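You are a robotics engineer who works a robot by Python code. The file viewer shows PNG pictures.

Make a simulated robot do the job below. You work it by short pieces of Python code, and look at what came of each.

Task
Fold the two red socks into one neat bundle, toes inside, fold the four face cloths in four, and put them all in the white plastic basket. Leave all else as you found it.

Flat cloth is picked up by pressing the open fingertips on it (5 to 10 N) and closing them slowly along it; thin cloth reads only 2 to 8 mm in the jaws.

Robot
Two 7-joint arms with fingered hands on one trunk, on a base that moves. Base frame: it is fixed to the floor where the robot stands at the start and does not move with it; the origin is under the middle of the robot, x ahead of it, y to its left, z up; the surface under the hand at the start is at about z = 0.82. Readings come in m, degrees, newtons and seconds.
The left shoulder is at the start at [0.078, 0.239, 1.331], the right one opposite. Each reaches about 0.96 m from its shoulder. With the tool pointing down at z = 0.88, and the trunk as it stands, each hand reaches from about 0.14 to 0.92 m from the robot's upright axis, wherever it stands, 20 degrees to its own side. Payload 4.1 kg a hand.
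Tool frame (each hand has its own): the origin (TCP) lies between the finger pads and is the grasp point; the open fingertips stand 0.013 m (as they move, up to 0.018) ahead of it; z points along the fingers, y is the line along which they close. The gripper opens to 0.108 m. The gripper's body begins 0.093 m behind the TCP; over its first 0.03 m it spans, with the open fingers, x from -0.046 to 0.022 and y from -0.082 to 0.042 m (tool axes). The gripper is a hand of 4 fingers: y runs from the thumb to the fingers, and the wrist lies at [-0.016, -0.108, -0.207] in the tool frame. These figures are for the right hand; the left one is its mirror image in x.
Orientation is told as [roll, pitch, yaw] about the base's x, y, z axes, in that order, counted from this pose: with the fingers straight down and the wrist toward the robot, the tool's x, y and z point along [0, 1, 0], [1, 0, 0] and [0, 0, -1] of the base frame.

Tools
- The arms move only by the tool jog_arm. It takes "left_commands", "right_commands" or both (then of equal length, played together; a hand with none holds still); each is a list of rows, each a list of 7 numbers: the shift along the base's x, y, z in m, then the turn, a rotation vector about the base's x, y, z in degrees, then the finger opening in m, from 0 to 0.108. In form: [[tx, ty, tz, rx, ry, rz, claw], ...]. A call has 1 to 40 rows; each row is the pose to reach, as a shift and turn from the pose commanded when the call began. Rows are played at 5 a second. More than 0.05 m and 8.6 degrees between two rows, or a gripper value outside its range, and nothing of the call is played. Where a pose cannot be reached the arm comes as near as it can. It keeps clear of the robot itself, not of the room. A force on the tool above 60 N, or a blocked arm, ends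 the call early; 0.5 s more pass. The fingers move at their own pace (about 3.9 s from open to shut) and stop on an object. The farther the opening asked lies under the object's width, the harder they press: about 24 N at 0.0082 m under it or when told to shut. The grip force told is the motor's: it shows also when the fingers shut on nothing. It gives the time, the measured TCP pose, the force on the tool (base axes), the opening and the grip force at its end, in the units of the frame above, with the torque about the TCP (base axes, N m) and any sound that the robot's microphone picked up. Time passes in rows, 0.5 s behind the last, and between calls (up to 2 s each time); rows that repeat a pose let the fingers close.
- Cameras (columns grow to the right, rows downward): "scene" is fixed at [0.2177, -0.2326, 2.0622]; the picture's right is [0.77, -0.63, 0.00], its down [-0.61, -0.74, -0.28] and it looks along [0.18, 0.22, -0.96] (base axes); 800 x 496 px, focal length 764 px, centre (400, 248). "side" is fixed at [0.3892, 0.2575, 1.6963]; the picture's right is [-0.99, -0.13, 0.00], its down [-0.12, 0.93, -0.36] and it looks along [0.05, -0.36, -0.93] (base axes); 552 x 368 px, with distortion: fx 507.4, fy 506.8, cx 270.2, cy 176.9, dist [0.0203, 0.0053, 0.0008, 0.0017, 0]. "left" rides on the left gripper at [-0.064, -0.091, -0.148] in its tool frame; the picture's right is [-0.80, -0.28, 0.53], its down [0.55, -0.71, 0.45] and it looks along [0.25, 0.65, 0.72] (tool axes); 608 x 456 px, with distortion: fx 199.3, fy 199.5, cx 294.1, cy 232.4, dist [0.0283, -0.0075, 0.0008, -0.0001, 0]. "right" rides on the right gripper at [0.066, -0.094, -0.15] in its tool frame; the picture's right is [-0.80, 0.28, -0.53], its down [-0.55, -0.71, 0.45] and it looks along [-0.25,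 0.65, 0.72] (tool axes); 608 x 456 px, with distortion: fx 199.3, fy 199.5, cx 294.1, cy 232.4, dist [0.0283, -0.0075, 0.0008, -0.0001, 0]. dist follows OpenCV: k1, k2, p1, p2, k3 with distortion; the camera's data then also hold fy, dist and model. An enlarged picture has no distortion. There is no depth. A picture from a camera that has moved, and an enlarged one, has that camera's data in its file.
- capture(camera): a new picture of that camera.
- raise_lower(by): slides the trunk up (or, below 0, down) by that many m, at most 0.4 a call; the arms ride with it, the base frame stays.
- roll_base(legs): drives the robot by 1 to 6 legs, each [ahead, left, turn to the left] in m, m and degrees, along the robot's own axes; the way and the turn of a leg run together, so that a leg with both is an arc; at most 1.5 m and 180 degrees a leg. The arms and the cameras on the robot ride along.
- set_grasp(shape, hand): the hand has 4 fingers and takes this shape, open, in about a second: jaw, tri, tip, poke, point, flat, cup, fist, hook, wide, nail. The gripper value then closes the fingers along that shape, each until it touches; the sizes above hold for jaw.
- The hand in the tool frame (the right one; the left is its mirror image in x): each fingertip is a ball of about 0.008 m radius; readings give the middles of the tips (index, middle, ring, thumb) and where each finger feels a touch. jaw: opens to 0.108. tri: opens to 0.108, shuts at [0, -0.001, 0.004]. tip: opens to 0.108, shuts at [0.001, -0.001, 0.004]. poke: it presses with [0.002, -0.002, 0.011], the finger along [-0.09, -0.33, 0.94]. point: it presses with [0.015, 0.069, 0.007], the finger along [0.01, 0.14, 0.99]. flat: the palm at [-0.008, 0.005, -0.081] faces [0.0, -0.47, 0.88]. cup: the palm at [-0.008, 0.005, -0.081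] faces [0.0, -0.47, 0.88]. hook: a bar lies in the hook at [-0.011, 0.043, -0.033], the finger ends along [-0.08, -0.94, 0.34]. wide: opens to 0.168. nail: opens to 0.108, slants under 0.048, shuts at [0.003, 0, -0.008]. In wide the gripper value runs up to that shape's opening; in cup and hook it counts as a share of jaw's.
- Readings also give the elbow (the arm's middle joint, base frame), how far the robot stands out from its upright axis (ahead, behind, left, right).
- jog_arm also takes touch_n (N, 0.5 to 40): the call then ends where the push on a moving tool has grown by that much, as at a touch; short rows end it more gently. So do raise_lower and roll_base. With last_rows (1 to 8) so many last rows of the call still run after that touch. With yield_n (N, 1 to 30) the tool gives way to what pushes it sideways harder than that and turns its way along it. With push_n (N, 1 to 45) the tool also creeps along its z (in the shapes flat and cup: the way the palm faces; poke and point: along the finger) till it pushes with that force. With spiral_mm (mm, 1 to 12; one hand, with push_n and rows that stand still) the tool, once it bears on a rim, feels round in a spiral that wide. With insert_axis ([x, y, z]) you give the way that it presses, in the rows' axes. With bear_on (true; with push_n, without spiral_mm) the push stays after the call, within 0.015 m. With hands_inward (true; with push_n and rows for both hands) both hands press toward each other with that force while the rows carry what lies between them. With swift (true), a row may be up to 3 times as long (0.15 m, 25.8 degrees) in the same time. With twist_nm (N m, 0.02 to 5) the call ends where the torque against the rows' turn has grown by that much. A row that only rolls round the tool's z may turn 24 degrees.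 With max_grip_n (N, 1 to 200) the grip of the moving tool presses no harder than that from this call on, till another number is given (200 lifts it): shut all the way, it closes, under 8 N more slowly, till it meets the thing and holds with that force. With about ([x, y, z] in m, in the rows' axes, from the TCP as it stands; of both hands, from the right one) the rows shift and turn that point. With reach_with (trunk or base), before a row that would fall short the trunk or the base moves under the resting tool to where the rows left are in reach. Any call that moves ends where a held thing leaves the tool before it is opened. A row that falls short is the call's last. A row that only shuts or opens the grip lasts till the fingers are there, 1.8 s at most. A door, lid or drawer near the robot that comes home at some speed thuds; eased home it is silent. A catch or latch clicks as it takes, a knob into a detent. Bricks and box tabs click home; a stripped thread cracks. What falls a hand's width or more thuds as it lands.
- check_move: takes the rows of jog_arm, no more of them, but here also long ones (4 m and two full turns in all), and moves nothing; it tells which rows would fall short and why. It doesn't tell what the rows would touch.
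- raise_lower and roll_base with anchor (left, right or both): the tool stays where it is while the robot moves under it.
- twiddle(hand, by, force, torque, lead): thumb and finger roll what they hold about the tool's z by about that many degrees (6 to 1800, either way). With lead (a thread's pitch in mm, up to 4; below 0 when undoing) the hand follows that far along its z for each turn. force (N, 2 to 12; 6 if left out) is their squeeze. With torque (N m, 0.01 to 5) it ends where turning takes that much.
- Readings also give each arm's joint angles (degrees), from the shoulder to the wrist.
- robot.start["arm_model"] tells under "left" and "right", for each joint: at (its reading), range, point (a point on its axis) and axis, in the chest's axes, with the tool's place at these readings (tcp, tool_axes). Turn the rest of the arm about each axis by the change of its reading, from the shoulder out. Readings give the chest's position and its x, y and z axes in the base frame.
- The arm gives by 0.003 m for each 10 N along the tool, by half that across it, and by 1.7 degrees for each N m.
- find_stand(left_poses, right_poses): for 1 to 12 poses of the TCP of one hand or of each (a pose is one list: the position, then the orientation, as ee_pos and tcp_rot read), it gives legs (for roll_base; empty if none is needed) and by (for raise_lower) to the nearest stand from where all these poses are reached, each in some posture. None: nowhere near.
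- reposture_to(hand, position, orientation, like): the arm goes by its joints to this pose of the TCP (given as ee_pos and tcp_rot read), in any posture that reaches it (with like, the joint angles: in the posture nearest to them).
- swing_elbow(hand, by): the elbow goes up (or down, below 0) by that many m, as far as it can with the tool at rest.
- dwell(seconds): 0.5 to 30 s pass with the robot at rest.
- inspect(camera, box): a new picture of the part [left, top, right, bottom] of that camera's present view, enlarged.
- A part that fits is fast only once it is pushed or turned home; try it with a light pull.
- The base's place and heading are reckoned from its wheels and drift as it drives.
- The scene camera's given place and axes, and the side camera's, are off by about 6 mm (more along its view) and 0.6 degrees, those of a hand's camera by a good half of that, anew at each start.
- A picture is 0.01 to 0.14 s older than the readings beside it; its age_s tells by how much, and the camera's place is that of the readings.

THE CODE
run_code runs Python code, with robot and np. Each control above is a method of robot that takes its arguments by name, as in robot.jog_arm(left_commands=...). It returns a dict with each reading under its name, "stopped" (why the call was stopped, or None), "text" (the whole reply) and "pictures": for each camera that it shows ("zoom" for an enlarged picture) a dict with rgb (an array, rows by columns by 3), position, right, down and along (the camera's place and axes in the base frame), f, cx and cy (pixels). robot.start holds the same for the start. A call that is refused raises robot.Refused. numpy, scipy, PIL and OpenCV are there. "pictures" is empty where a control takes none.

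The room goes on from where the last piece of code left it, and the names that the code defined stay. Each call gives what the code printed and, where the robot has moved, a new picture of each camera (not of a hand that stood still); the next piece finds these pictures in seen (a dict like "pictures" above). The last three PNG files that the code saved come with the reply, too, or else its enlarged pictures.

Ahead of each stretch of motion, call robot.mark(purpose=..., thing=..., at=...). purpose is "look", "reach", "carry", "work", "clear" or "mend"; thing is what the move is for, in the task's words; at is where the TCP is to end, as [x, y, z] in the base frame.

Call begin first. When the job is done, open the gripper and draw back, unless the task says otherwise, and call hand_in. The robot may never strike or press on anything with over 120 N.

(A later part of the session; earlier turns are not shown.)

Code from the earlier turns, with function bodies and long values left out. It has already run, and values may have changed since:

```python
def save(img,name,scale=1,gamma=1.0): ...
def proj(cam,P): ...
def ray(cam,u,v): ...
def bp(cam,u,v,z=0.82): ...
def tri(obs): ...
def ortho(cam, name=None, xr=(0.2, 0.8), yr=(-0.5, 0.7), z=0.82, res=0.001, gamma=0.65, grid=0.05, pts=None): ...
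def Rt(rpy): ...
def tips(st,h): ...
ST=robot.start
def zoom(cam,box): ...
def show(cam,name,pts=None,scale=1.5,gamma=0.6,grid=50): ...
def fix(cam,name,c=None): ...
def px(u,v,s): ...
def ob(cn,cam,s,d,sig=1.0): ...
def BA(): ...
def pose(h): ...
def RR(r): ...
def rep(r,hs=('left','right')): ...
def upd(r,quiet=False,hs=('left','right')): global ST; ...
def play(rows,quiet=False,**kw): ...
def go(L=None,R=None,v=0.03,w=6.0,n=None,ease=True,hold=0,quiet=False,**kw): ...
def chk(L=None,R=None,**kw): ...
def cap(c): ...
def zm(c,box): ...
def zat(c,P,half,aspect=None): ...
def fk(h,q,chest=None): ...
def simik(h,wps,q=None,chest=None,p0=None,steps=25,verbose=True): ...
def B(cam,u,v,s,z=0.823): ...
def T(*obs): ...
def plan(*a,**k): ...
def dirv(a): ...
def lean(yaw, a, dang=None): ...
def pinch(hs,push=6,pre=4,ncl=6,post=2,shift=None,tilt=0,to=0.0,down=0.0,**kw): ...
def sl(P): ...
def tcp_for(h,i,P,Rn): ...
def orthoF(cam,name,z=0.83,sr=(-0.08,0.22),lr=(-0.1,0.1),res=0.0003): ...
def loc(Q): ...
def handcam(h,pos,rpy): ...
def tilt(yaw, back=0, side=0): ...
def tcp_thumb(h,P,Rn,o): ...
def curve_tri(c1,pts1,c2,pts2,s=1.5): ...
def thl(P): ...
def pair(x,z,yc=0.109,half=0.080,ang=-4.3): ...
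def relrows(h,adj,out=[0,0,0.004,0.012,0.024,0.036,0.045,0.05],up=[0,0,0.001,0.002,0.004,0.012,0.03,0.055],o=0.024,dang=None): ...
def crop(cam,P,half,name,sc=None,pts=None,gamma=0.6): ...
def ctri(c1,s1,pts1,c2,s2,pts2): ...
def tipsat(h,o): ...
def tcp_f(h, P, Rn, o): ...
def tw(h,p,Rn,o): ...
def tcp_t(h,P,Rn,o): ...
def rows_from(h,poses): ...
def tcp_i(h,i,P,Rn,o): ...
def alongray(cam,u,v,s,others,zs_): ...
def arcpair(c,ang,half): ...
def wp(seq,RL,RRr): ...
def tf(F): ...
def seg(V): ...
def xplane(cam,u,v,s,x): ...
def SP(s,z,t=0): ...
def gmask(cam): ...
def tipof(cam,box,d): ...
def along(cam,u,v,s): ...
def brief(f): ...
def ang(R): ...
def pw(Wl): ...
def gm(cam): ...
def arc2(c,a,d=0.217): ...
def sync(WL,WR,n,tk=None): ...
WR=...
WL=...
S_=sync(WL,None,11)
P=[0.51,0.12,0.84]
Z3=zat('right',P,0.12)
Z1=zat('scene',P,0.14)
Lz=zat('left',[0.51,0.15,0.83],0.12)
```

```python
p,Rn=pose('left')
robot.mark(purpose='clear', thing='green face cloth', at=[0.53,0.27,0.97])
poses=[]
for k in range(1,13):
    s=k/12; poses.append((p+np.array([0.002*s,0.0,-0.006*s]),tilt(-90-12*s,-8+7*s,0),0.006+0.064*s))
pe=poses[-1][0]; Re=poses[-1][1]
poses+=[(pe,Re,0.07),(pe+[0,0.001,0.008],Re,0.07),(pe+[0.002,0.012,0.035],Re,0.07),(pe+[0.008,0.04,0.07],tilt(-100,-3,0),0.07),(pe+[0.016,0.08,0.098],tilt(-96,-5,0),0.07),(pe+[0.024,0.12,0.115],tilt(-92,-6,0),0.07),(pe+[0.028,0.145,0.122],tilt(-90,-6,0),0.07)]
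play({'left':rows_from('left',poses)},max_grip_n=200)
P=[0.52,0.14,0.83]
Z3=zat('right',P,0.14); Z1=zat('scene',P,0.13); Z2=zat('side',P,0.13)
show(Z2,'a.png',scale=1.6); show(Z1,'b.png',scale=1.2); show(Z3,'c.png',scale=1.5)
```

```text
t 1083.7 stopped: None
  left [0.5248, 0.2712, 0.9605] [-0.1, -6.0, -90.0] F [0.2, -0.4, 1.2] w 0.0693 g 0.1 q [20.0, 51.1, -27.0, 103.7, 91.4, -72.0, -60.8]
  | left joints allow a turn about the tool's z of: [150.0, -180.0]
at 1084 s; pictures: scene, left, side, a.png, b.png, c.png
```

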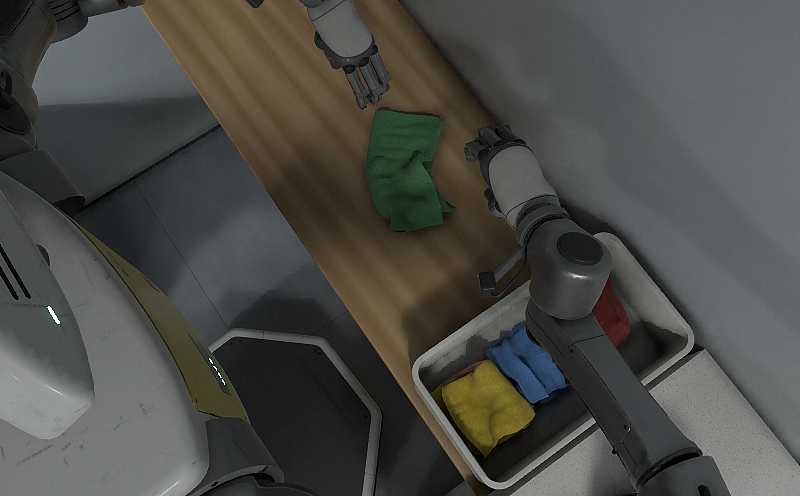

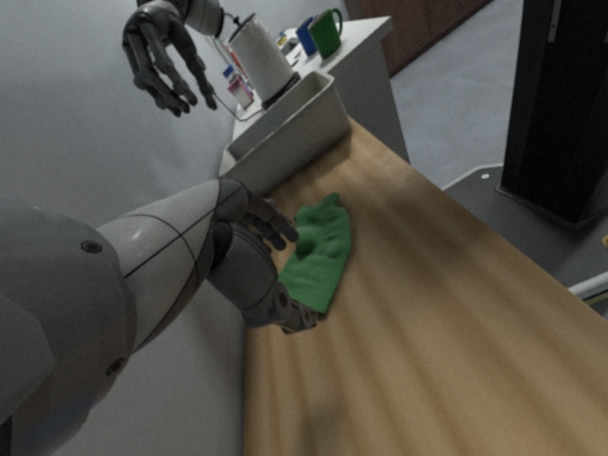

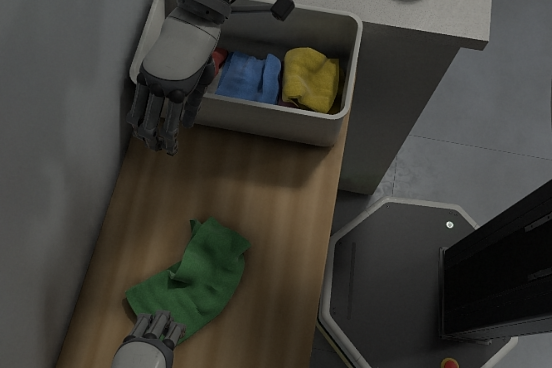

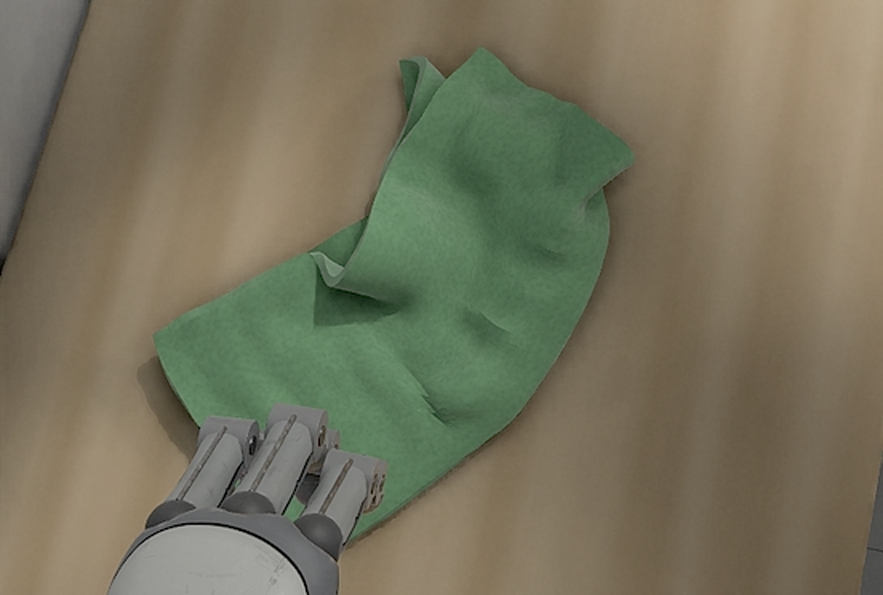

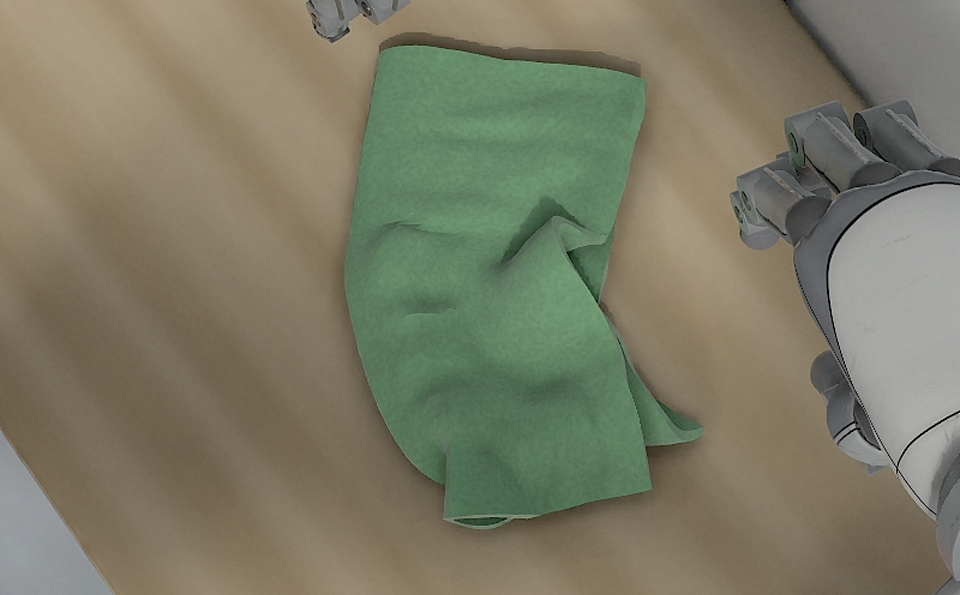

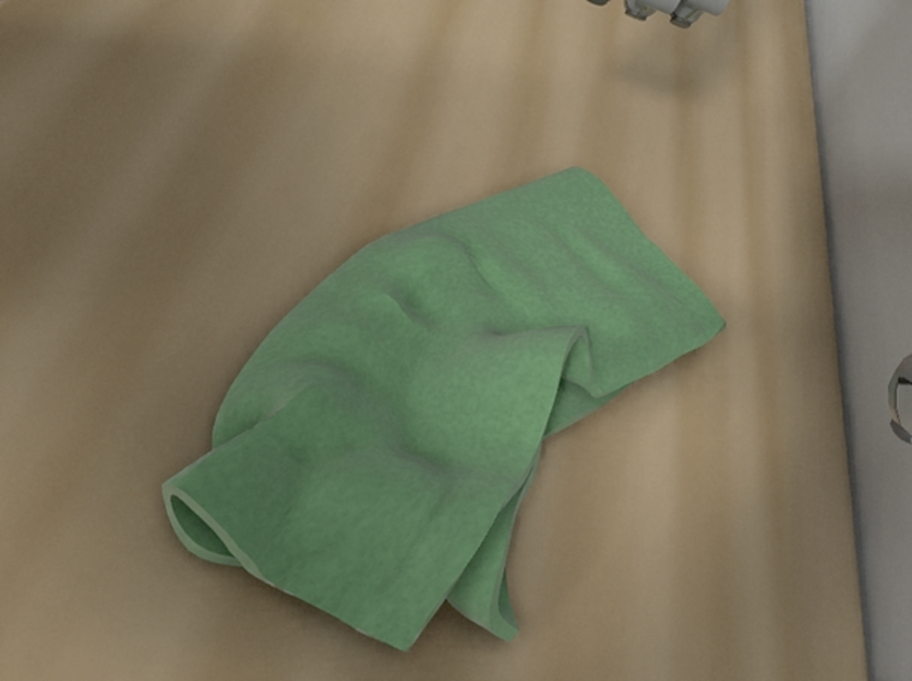

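```python
for name,obs in [('A top short',[(Z1,651,489,1.2),(Z2,482,48,1.6),(Z3,408,650,1.5)]),
                 ('D low short',[(Z1,702,432,1.2),(Z2,401,61,1.6),(Z3,518,634,1.5)]),
                 ('fold short',[(Z1,445,518,1.2),(Z2,634,155,1.6),(Z3,164,488,1.5)]),
                 ('B long',[(Z1,646,79,1.2),(Z2,154,336,1.6),(Z3,725,324,1.5)]),
                 ('fold long',[(Z1,380,51,1.2),(Z3,577,167,1.5)]),
                 ('pleat',[(Z1,568,235,1.2),(Z2,325,265,1.6),(Z3,582,330,1.5)]),
                 ('Dedge',[(Z1,646,445,1.2),(Z2,446,78,1.6),(Z3,448,598,1.5)])]:
    print(name,T(*obs))
P=[0.51,0.075,0.83]
A1=zat('scene',P,0.065); A2=zat('side',P,0.065); A3=zat('right',P,0.075)
show(A2,'a.png',scale=1.6); show(A1,'b.png',scale=1.2); show(A3,'c.png',scale=1.5)
```

```text
A top short (array([0.5223, 0.0251, 0.8345]), np.float64(5.5))
D low short (array([0.5589, 0.0335, 0.8258]), np.float64(4.3))
fold short (array([0.4451, 0.0677, 0.8385]), np.float64(4.5))
B long (array([0.641 , 0.1725, 0.8363]), np.float64(0.9))
fold long (array([0.5628, 0.2617, 0.8247]), np.float64(2.5))
pleat (array([0.5641, 0.1346, 0.8559]), np.float64(8.0))
Dedge (array([0.534 , 0.0415, 0.8331]), np.float64(2.0))
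at 1084 s; pictures: a.png, b.png, c.png
```

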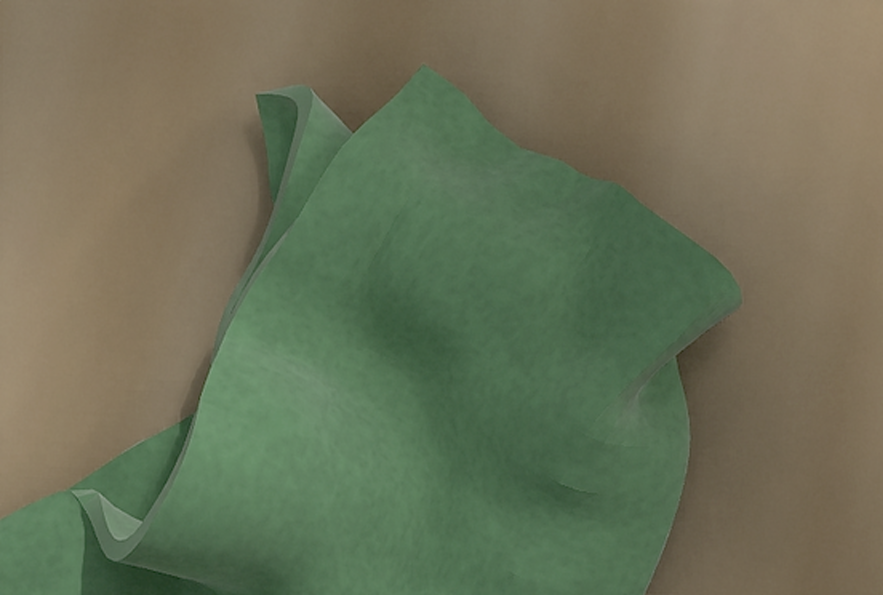

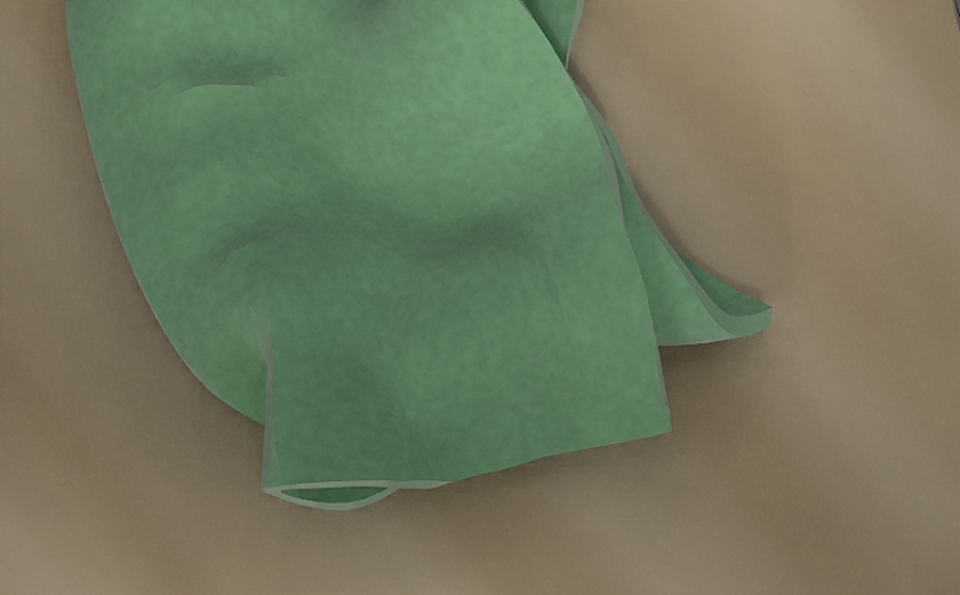

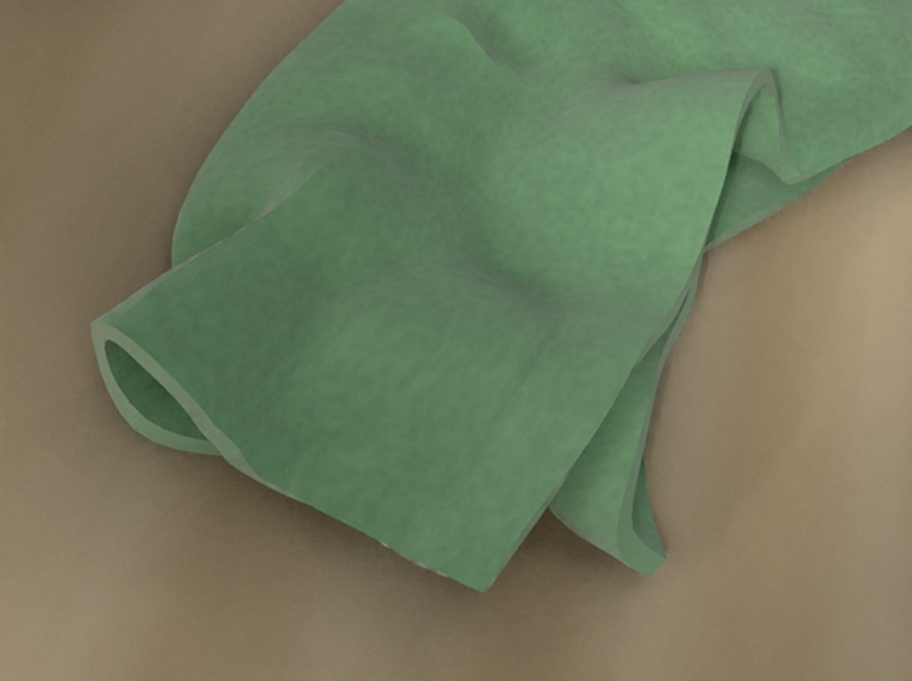

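```python
print('A',T((A1,670,431,1.2),(A2,425,66,1.6),(A3,487,589,1.5)))
YG=-77; RG=tilt(YG,12,0); o=0.042
Pt=np.array([0.5135,0.0605,0.8425])
Ph=tcp_t('left',Pt+[0,0,0.025],RG,o); Pd=tcp_t('left',Pt,RG,o)
WL=[([0.525,0.14,0.935],tilt(-85,4,0),o),(Ph+[0,0.008,0.012],RG,o),(Pd,RG,o)]
chk(L=WL)
robot.mark(purpose='mend', thing='green face cloth corner', at=[float(x) for x in Pd])
S_=sync(WL,None,15,tk=[0,0.13,0.25,0.33]); S_['left']=[(p_,R_,o) for p_,R_,o_ in S_['left']]
play({'left':rows_from('left',S_['left'])})
print(tips(ST,'left'))
P=[0.519,0.035,0.835]
Lz=zat('left',P,0.05); Z1=zat('scene',P,0.06); Z3=zat('right',P,0.06)
show(Lz,'a.png',scale=1.5); show(Z1,'b.png',scale=1.2); show(Z3,'c.png',scale=1.5)
```

```text
A (array([0.5223, 0.0248, 0.8352]), np.float64(8.2))
12 rows
every row is in reach
left fingertips at the last pose, as now bent (base frame): [[0.519, -0.011, 0.826], [0.538, -0.007, 0.826], [0.555, -0.004, 0.83], [0.514, 0.073, 0.845]]
t 1087.9 stopped: None
  left [0.5186, 0.0306, 0.8389] [0.0, 12.2, -76.9] F [0.1, -0.3, 1.5] w 0.043 g 0.1 q [27.4, 20.7, -53.6, 93.3, 42.1, -68.1, -19.9]
  | left joints allow a turn about the tool's z of: [30.0, -90.0]
[[0.5152 0.0023 0.829 ]
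 [0.5348 0.0057 0.8284]
 [0.5517 0.0095 0.8333]
 [0.514  0.0593 0.8418]]
at 1088 s; pictures: scene, left, side, a.png, b.png, c.png
```

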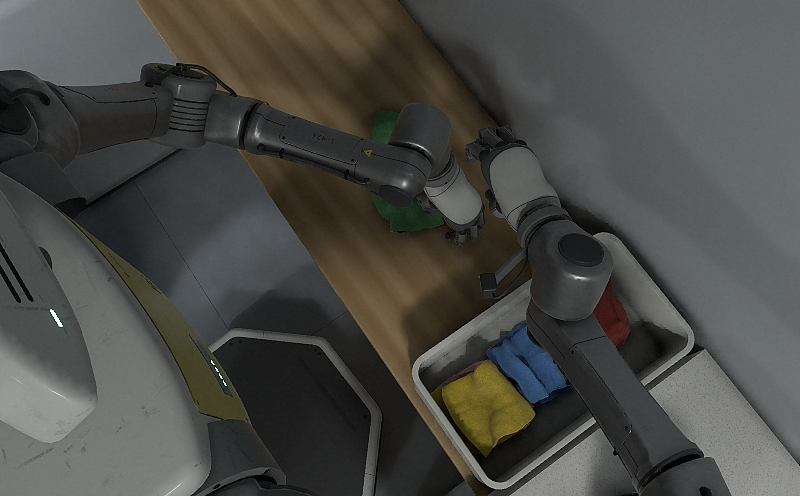

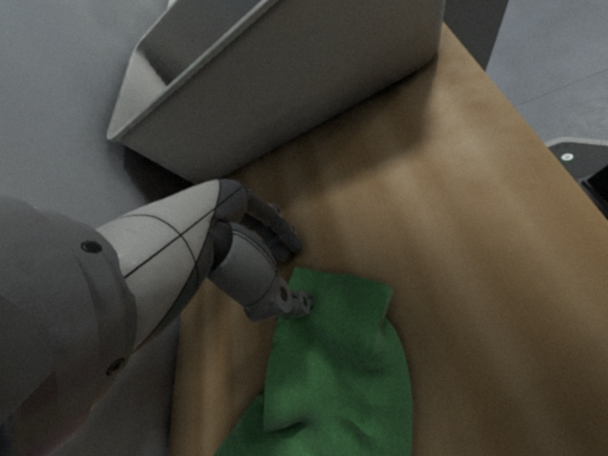

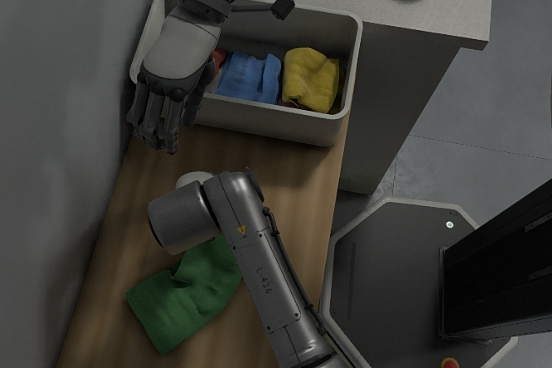

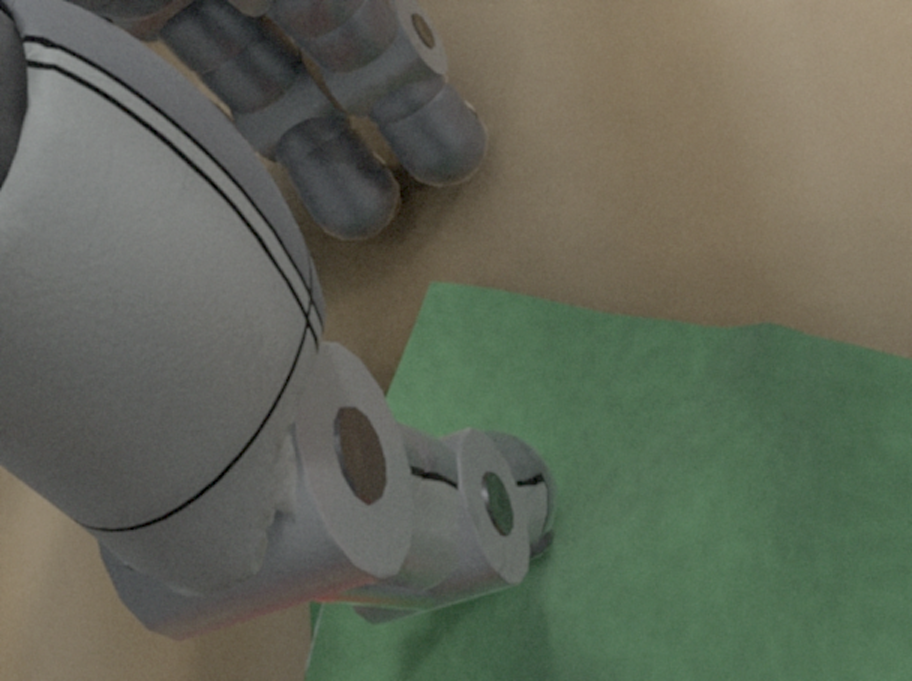

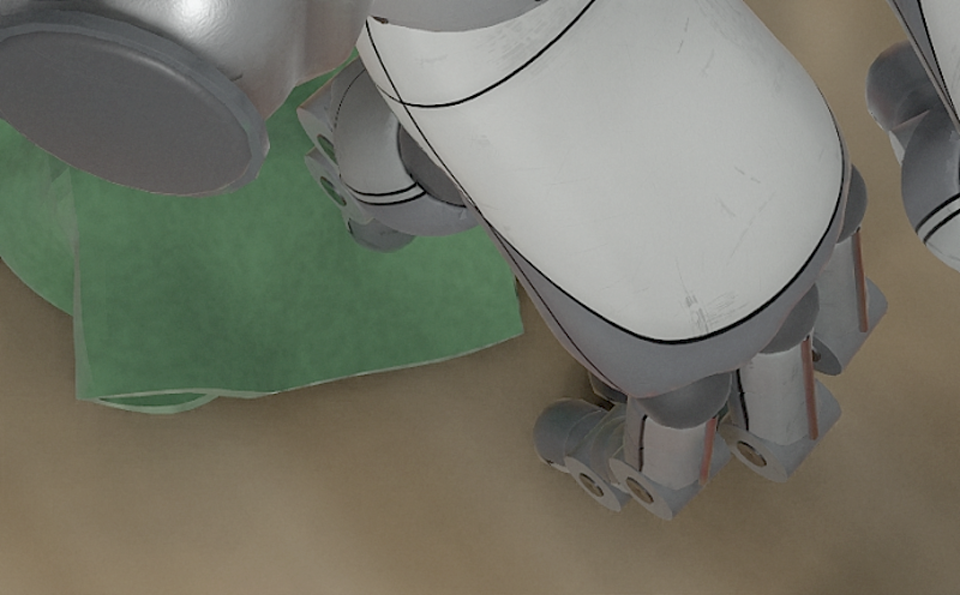

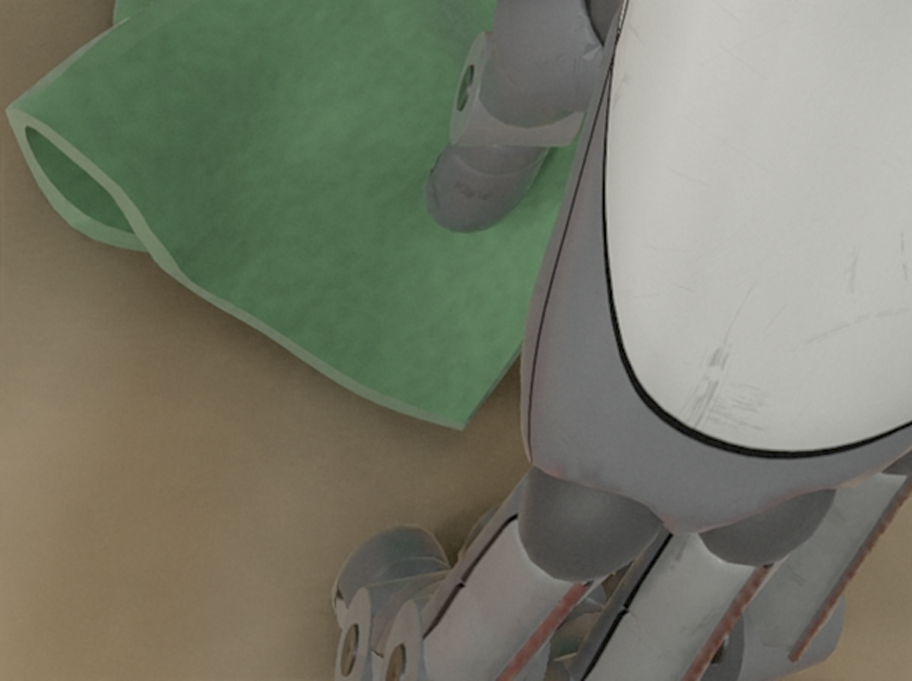

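```python
print('A',T((Lz,431,283,1.5),(Z1,523,334,1.2),(Z3,462,427,1.5)), T((Lz,431,283,1.5),(Z3,462,427,1.5)))
print('edge'); ctri(Lz,1.5,[(500,292),(560,304),(620,316)],Z3,1.5,[(462,427),(410,410),(350,385),(290,345),(240,315),(190,285)])
```

```text
A (array([0.523 , 0.0242, 0.831 ]), np.float64(4.6)) (array([0.5238, 0.024 , 0.8305]), np.float64(2.0))
edge
(500, 292) [0.513 0.028 0.829] 0.2
(560, 304) [0.505 0.033 0.828] 0.0
(620, 316) [0.496 0.037 0.829] 0.0
at 1088 s; pictures: none, as the robot has not moved
```

```python
Pt=np.array([0.5135,0.0615,0.840])
seq=[(0.036,11.5),(0.031,12.5),(0.026,14),(0.026,12),(0.021,5),(0.021,-3),(0.016,-10),(0.016,-16),(0.012,-17),(0.012,-13)]
poses=[(tcp_t('left',Pt,tilt(YG,a,0),oo),tilt(YG,a,0),oo) for oo,a in seq]
play({'left':rows_from('left',poses)})
print(tips(ST,'left'))
P=[0.518,0.048,0.84]
Lz=zat('left',P,0.05); Z1=zat('scene',P,0.05); Z3=zat('right',P,0.05)
show(Lz,'a.png',scale=1.5); show(Z1,'b.png',scale=1.2); show(Z3,'c.png',scale=1.5)
```

```text
t 1090.4 stopped: None
  left [0.5155, 0.0479, 0.8459] [-0.1, -12.9, -76.9] F [0.9, 1.8, 1.6] w 0.0095 g 1.8 q [18.6, 28.9, -45.2, 97.6, 63.3, -47.2, -40.9]
  | left joints allow a turn about the tool's z of: [90.0, -70.0]
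[[0.5093 0.037  0.8448]
 [0.5275 0.0385 0.8451]
 [0.5438 0.0464 0.8475]
 [0.5127 0.0536 0.844 ]]
at 1091 s; pictures: scene, left, side, a.png, b.png, c.png
```

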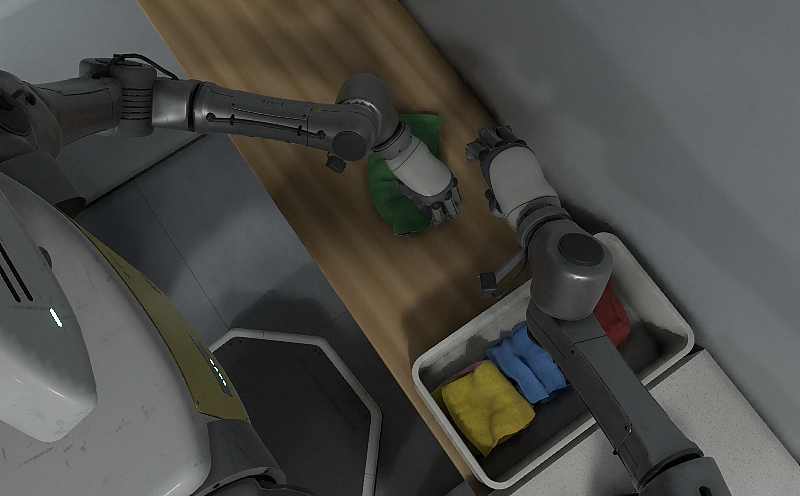

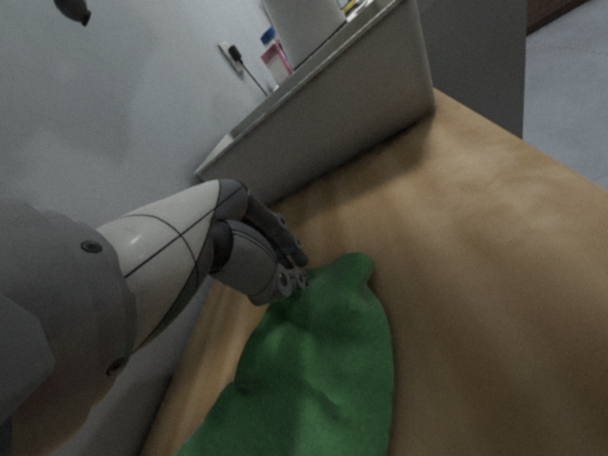

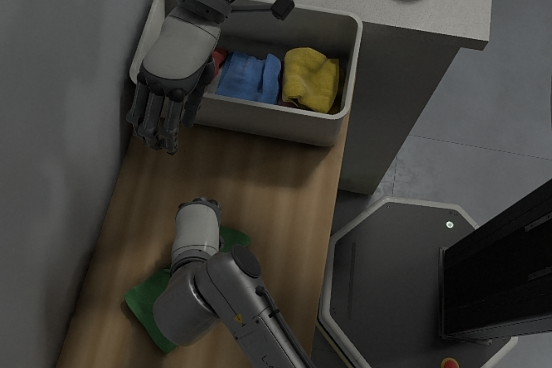

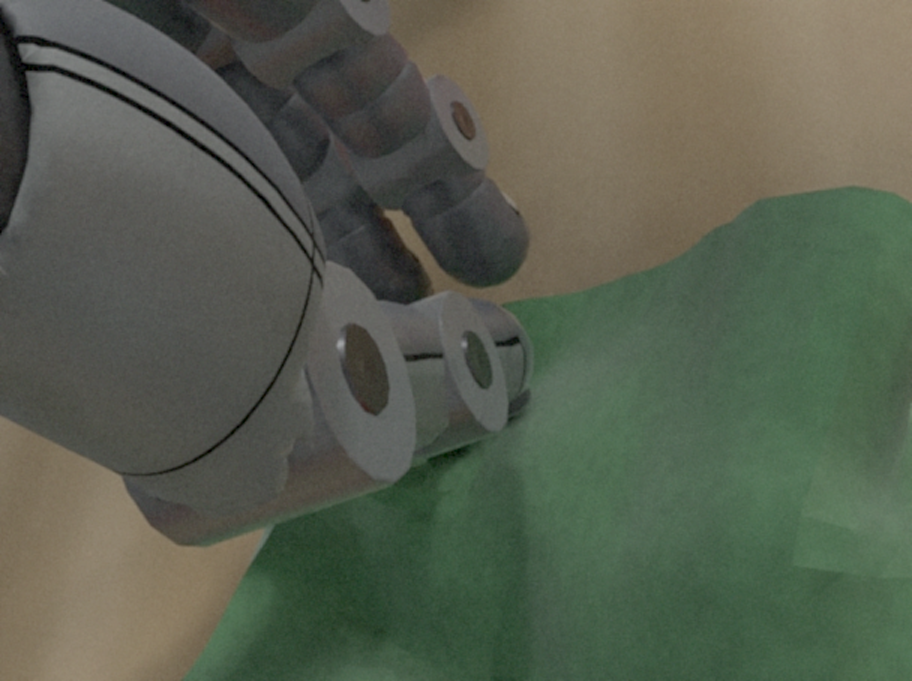

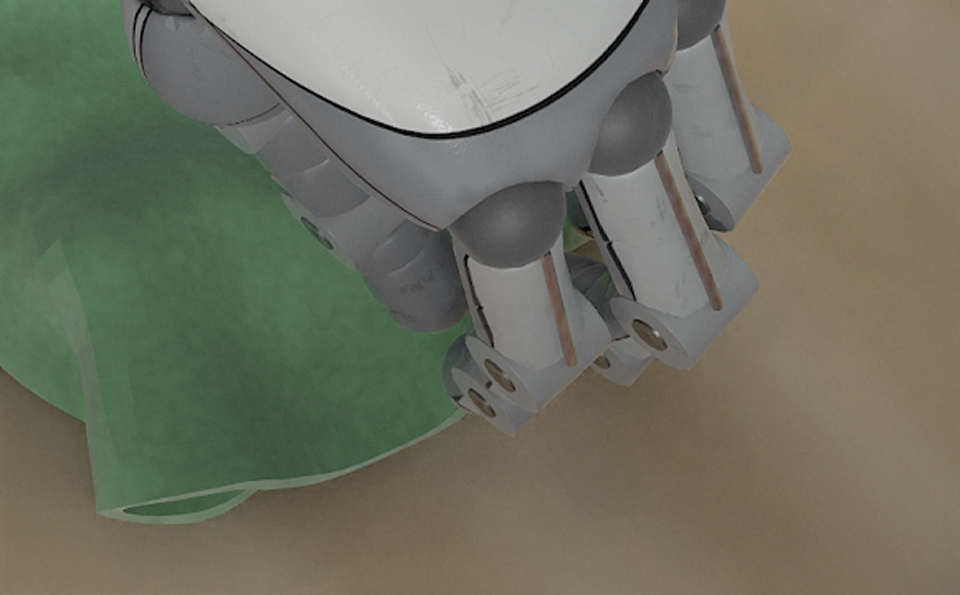

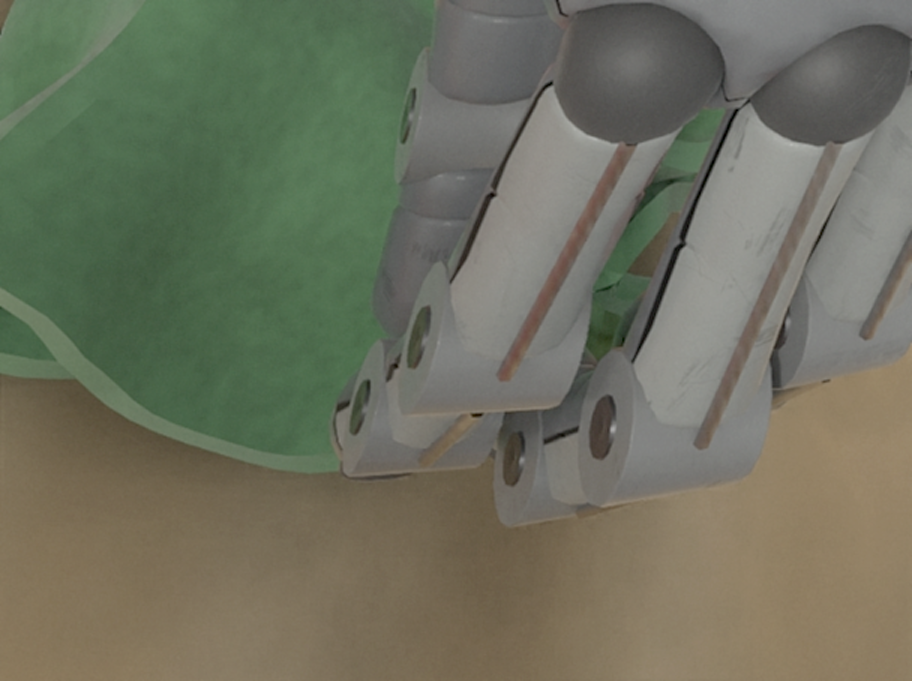

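```python
P=[0.524,0.047,0.842]
Lz=zat('left',P,0.03); Z1=zat('scene',P,0.025); Z3=zat('right',P,0.03)
show(Lz,'a.png',scale=1.5); show(Z1,'b.png',scale=1.2); show(Z3,'c.png',scale=1.5)
```

```text
at 1091 s; pictures: a.png, b.png, c.png
```

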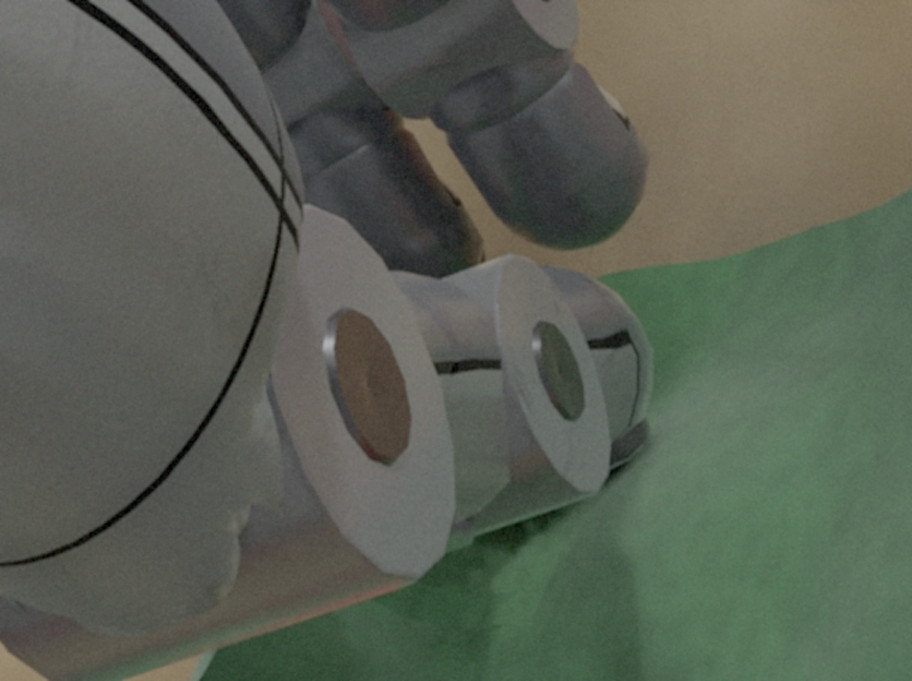

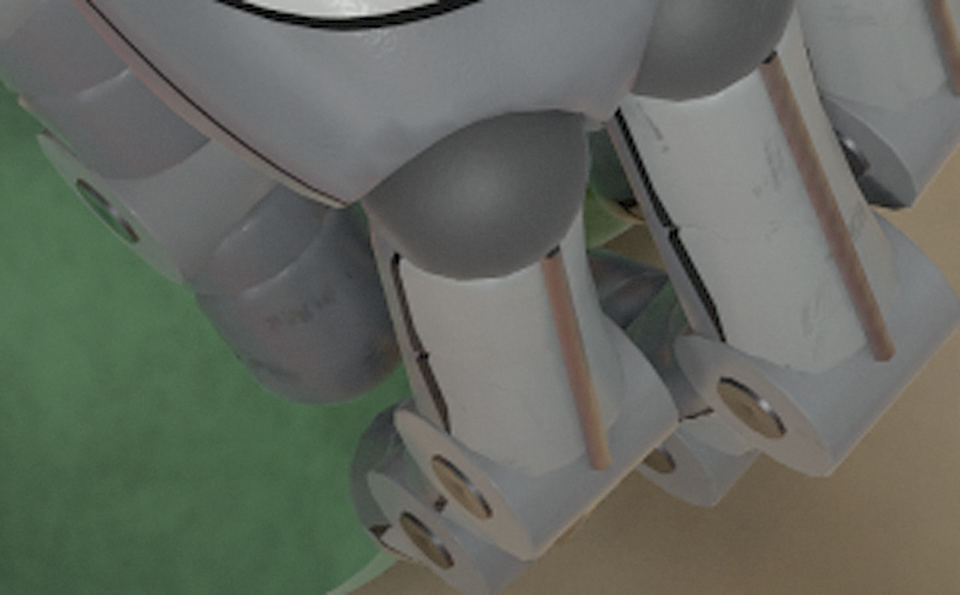

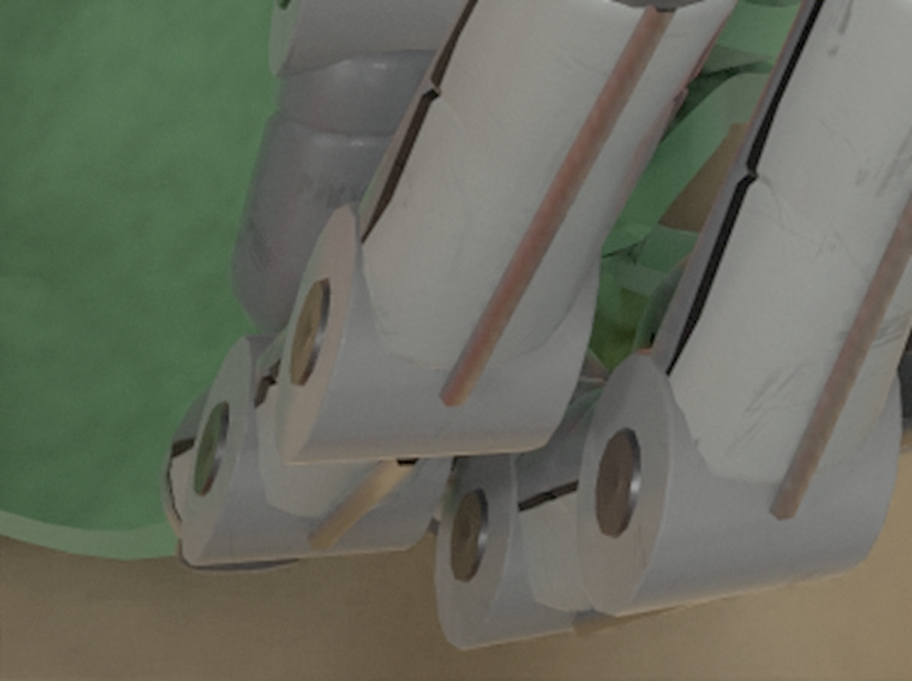

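```python
o=0.05
poses=[(tcp_t('left',np.array([0.513,0.0625,0.847]),tilt(YG,-11,0),0.018),tilt(YG,-11,0),0.018)]
for k,(oo,a) in enumerate([(0.024,-8),(0.03,-5),(0.036,-2),(0.042,1),(0.05,3),(0.05,4)]):
    poses.append((tcp_t('left',np.array([0.512,0.064+0.0015*k,0.852]),tilt(YG,a,0),oo),tilt(YG,a,0),oo))
play({'left':rows_from('left',poses)})
print(tips(ST,'left'))
P=[0.52,0.045,0.833]
Lz=zat('left',P,0.055); Z1=zat('scene',P,0.06); Z3=zat('right',P,0.06)
show(Lz,'a.png',scale=1.5); show(Z1,'b.png',scale=1.2); show(Z3,'c.png',scale=1.5)
```

```text
t 1092.5 stopped: None
  left [0.5166, 0.0375, 0.8523] [0.3, 3.6, -77.0] F [0.6, -0.5, 1.0] w 0.0473 g 0.1 q [24.3, 24.9, -50.9, 98.2, 46.7, -61.5, -23.6]
  | left joints allow a turn about the tool's z of: [50.0, -90.0]
[[0.515  0.005  0.8458]
 [0.5338 0.0092 0.846 ]
 [0.5512 0.0115 0.8514]
 [0.5123 0.0693 0.8507]]
at 1093 s; pictures: scene, left, side, a.png, b.png, c.png
```

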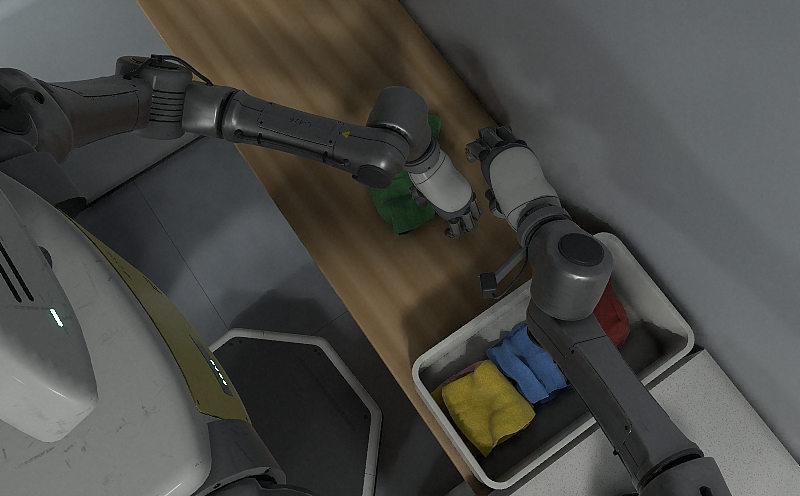

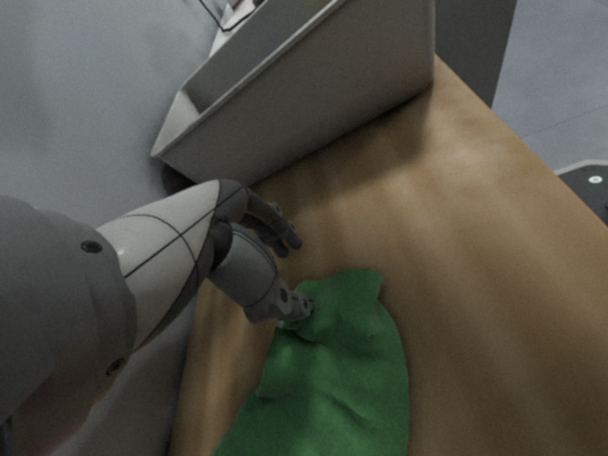

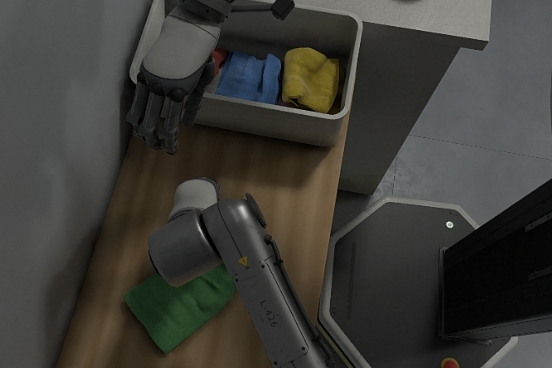

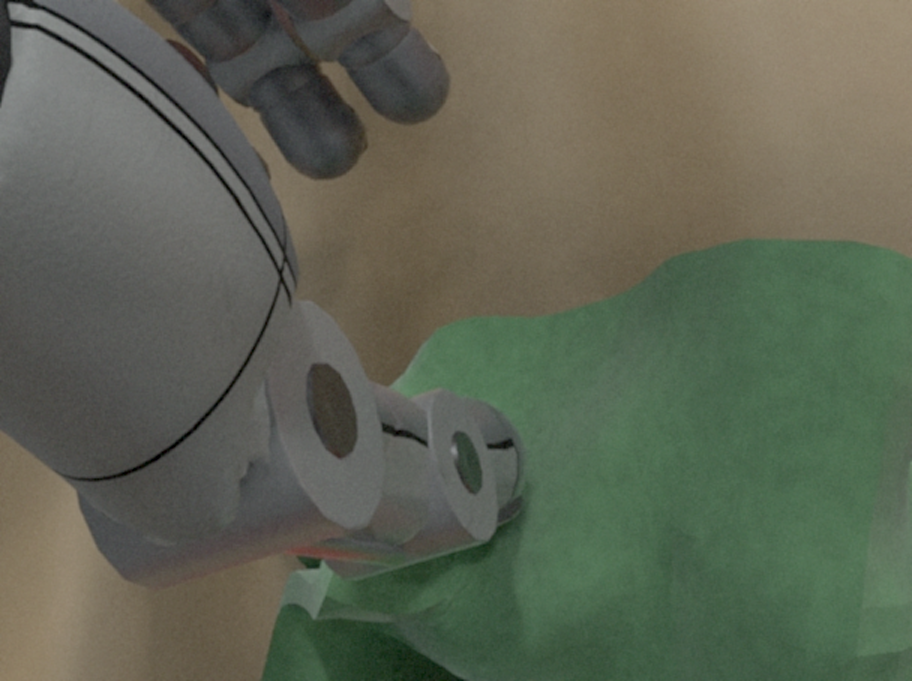

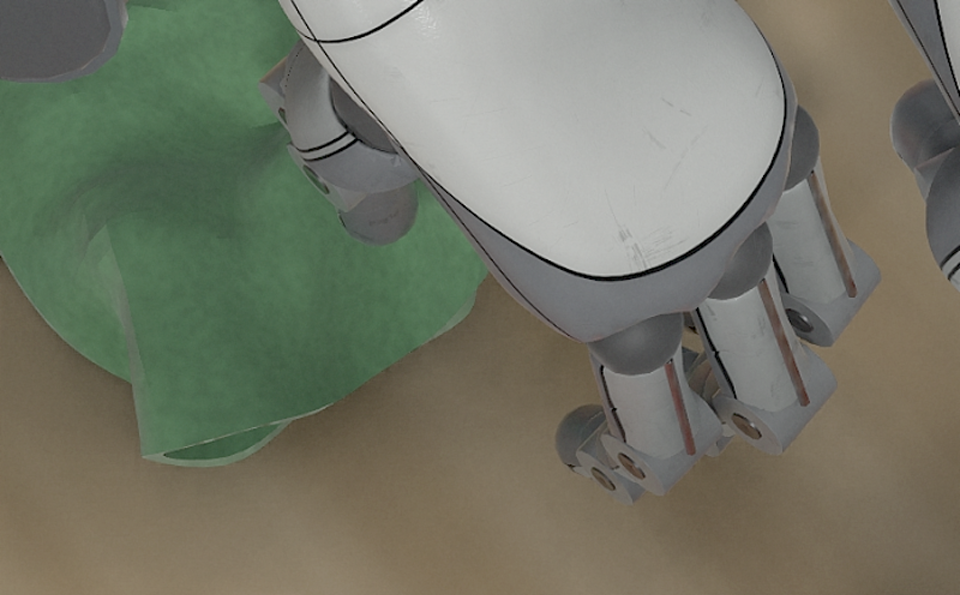

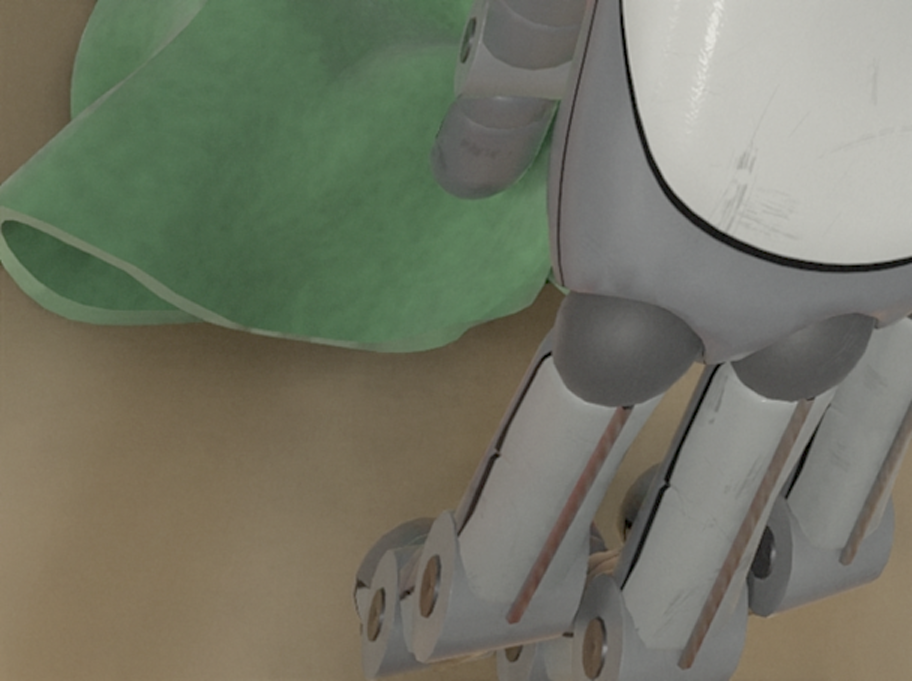

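```python
print('edge',B(Lz,440,325,1.5,0.829),B(Z1,472,312,1.2,0.829),B(Z3,500,320,1.5,0.829))
RG=tilt(YG,12,0); o=0.04
Pd=tcp_t('left',np.array([0.5125,0.077,0.8415]),RG,o)
p,Rn=pose('left')
play({'left':rows_from('left',[((p+Pd)/2+[0,0.002,0.003],tilt(YG,8,0),0.045),(Pd+[0,0,0.004],RG,o),(Pd,RG,o)])},quiet=True)
print(tips(ST,'left'))
pinch(['left'],push=5,pre=2,ncl=8,post=2,shift=-0.016,tilt=-4)
print(tips(ST,'left'))
p,Rn=pose('left')
play({'left':rows_from('left',[(p+[0,0,0.006],Rn,0.0),(p+[0,0.002,0.02],Rn,0.0),(p+[0,0.005,0.04],Rn,0.0)])})
P=[0.515,0.07,0.86]
Lz=zat('left',P,0.06); Z1=zat('scene',P,0.07); Z3=zat('right',P,0.07)
show(Lz,'a.png',scale=1.5); show(Z1,'b.png',scale=1.2); show(Z3,'c.png',scale=1.5)
```

```text
edge [0.525 0.04  0.829] [0.5177 0.0447 0.829 ] [0.5276 0.0509 0.829 ]
[[0.5165 0.0211 0.8296]
 [0.5339 0.024  0.8285]
 [0.5502 0.0271 0.8332]
 [0.5144 0.0731 0.8417]]
t 1096.7 stopped: None
  left [0.5135, 0.0634, 0.8377] [-0.2, 8.2, -77.1] F [0.5, -1.9, 4.0] w 0.0098 g 23.4 q [24.7, 26.1, -52.0, 96.9, 46.4, -63.6, -23.5]
  | left_mean force: [0.41, -1.69, 3.56]
  | right_mean force: [-1.37, 0.47, -0.02]
  | left joints allow a turn about the tool's z of: [60.0, -100.0]
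[[0.5073 0.0509 0.8323]
 [0.5256 0.0531 0.8321]
 [0.5439 0.0613 0.8351]
 [0.5111 0.0646 0.8379]]
t 1097.8 stopped: None
  left [0.5135, 0.0701, 0.8758] [-0.1, 8.3, -77.0] F [-0.1, -0.6, 0.8] w 0.0095 g 23.9 q [25.6, 28.6, -50.5, 103.0, 47.5, -67.8, -20.5]
  | left joints allow a turn about the tool's z of: [60.0, -110.0]
at 1098 s; pictures: scene, left, side, a.png, b.png, c.png
```

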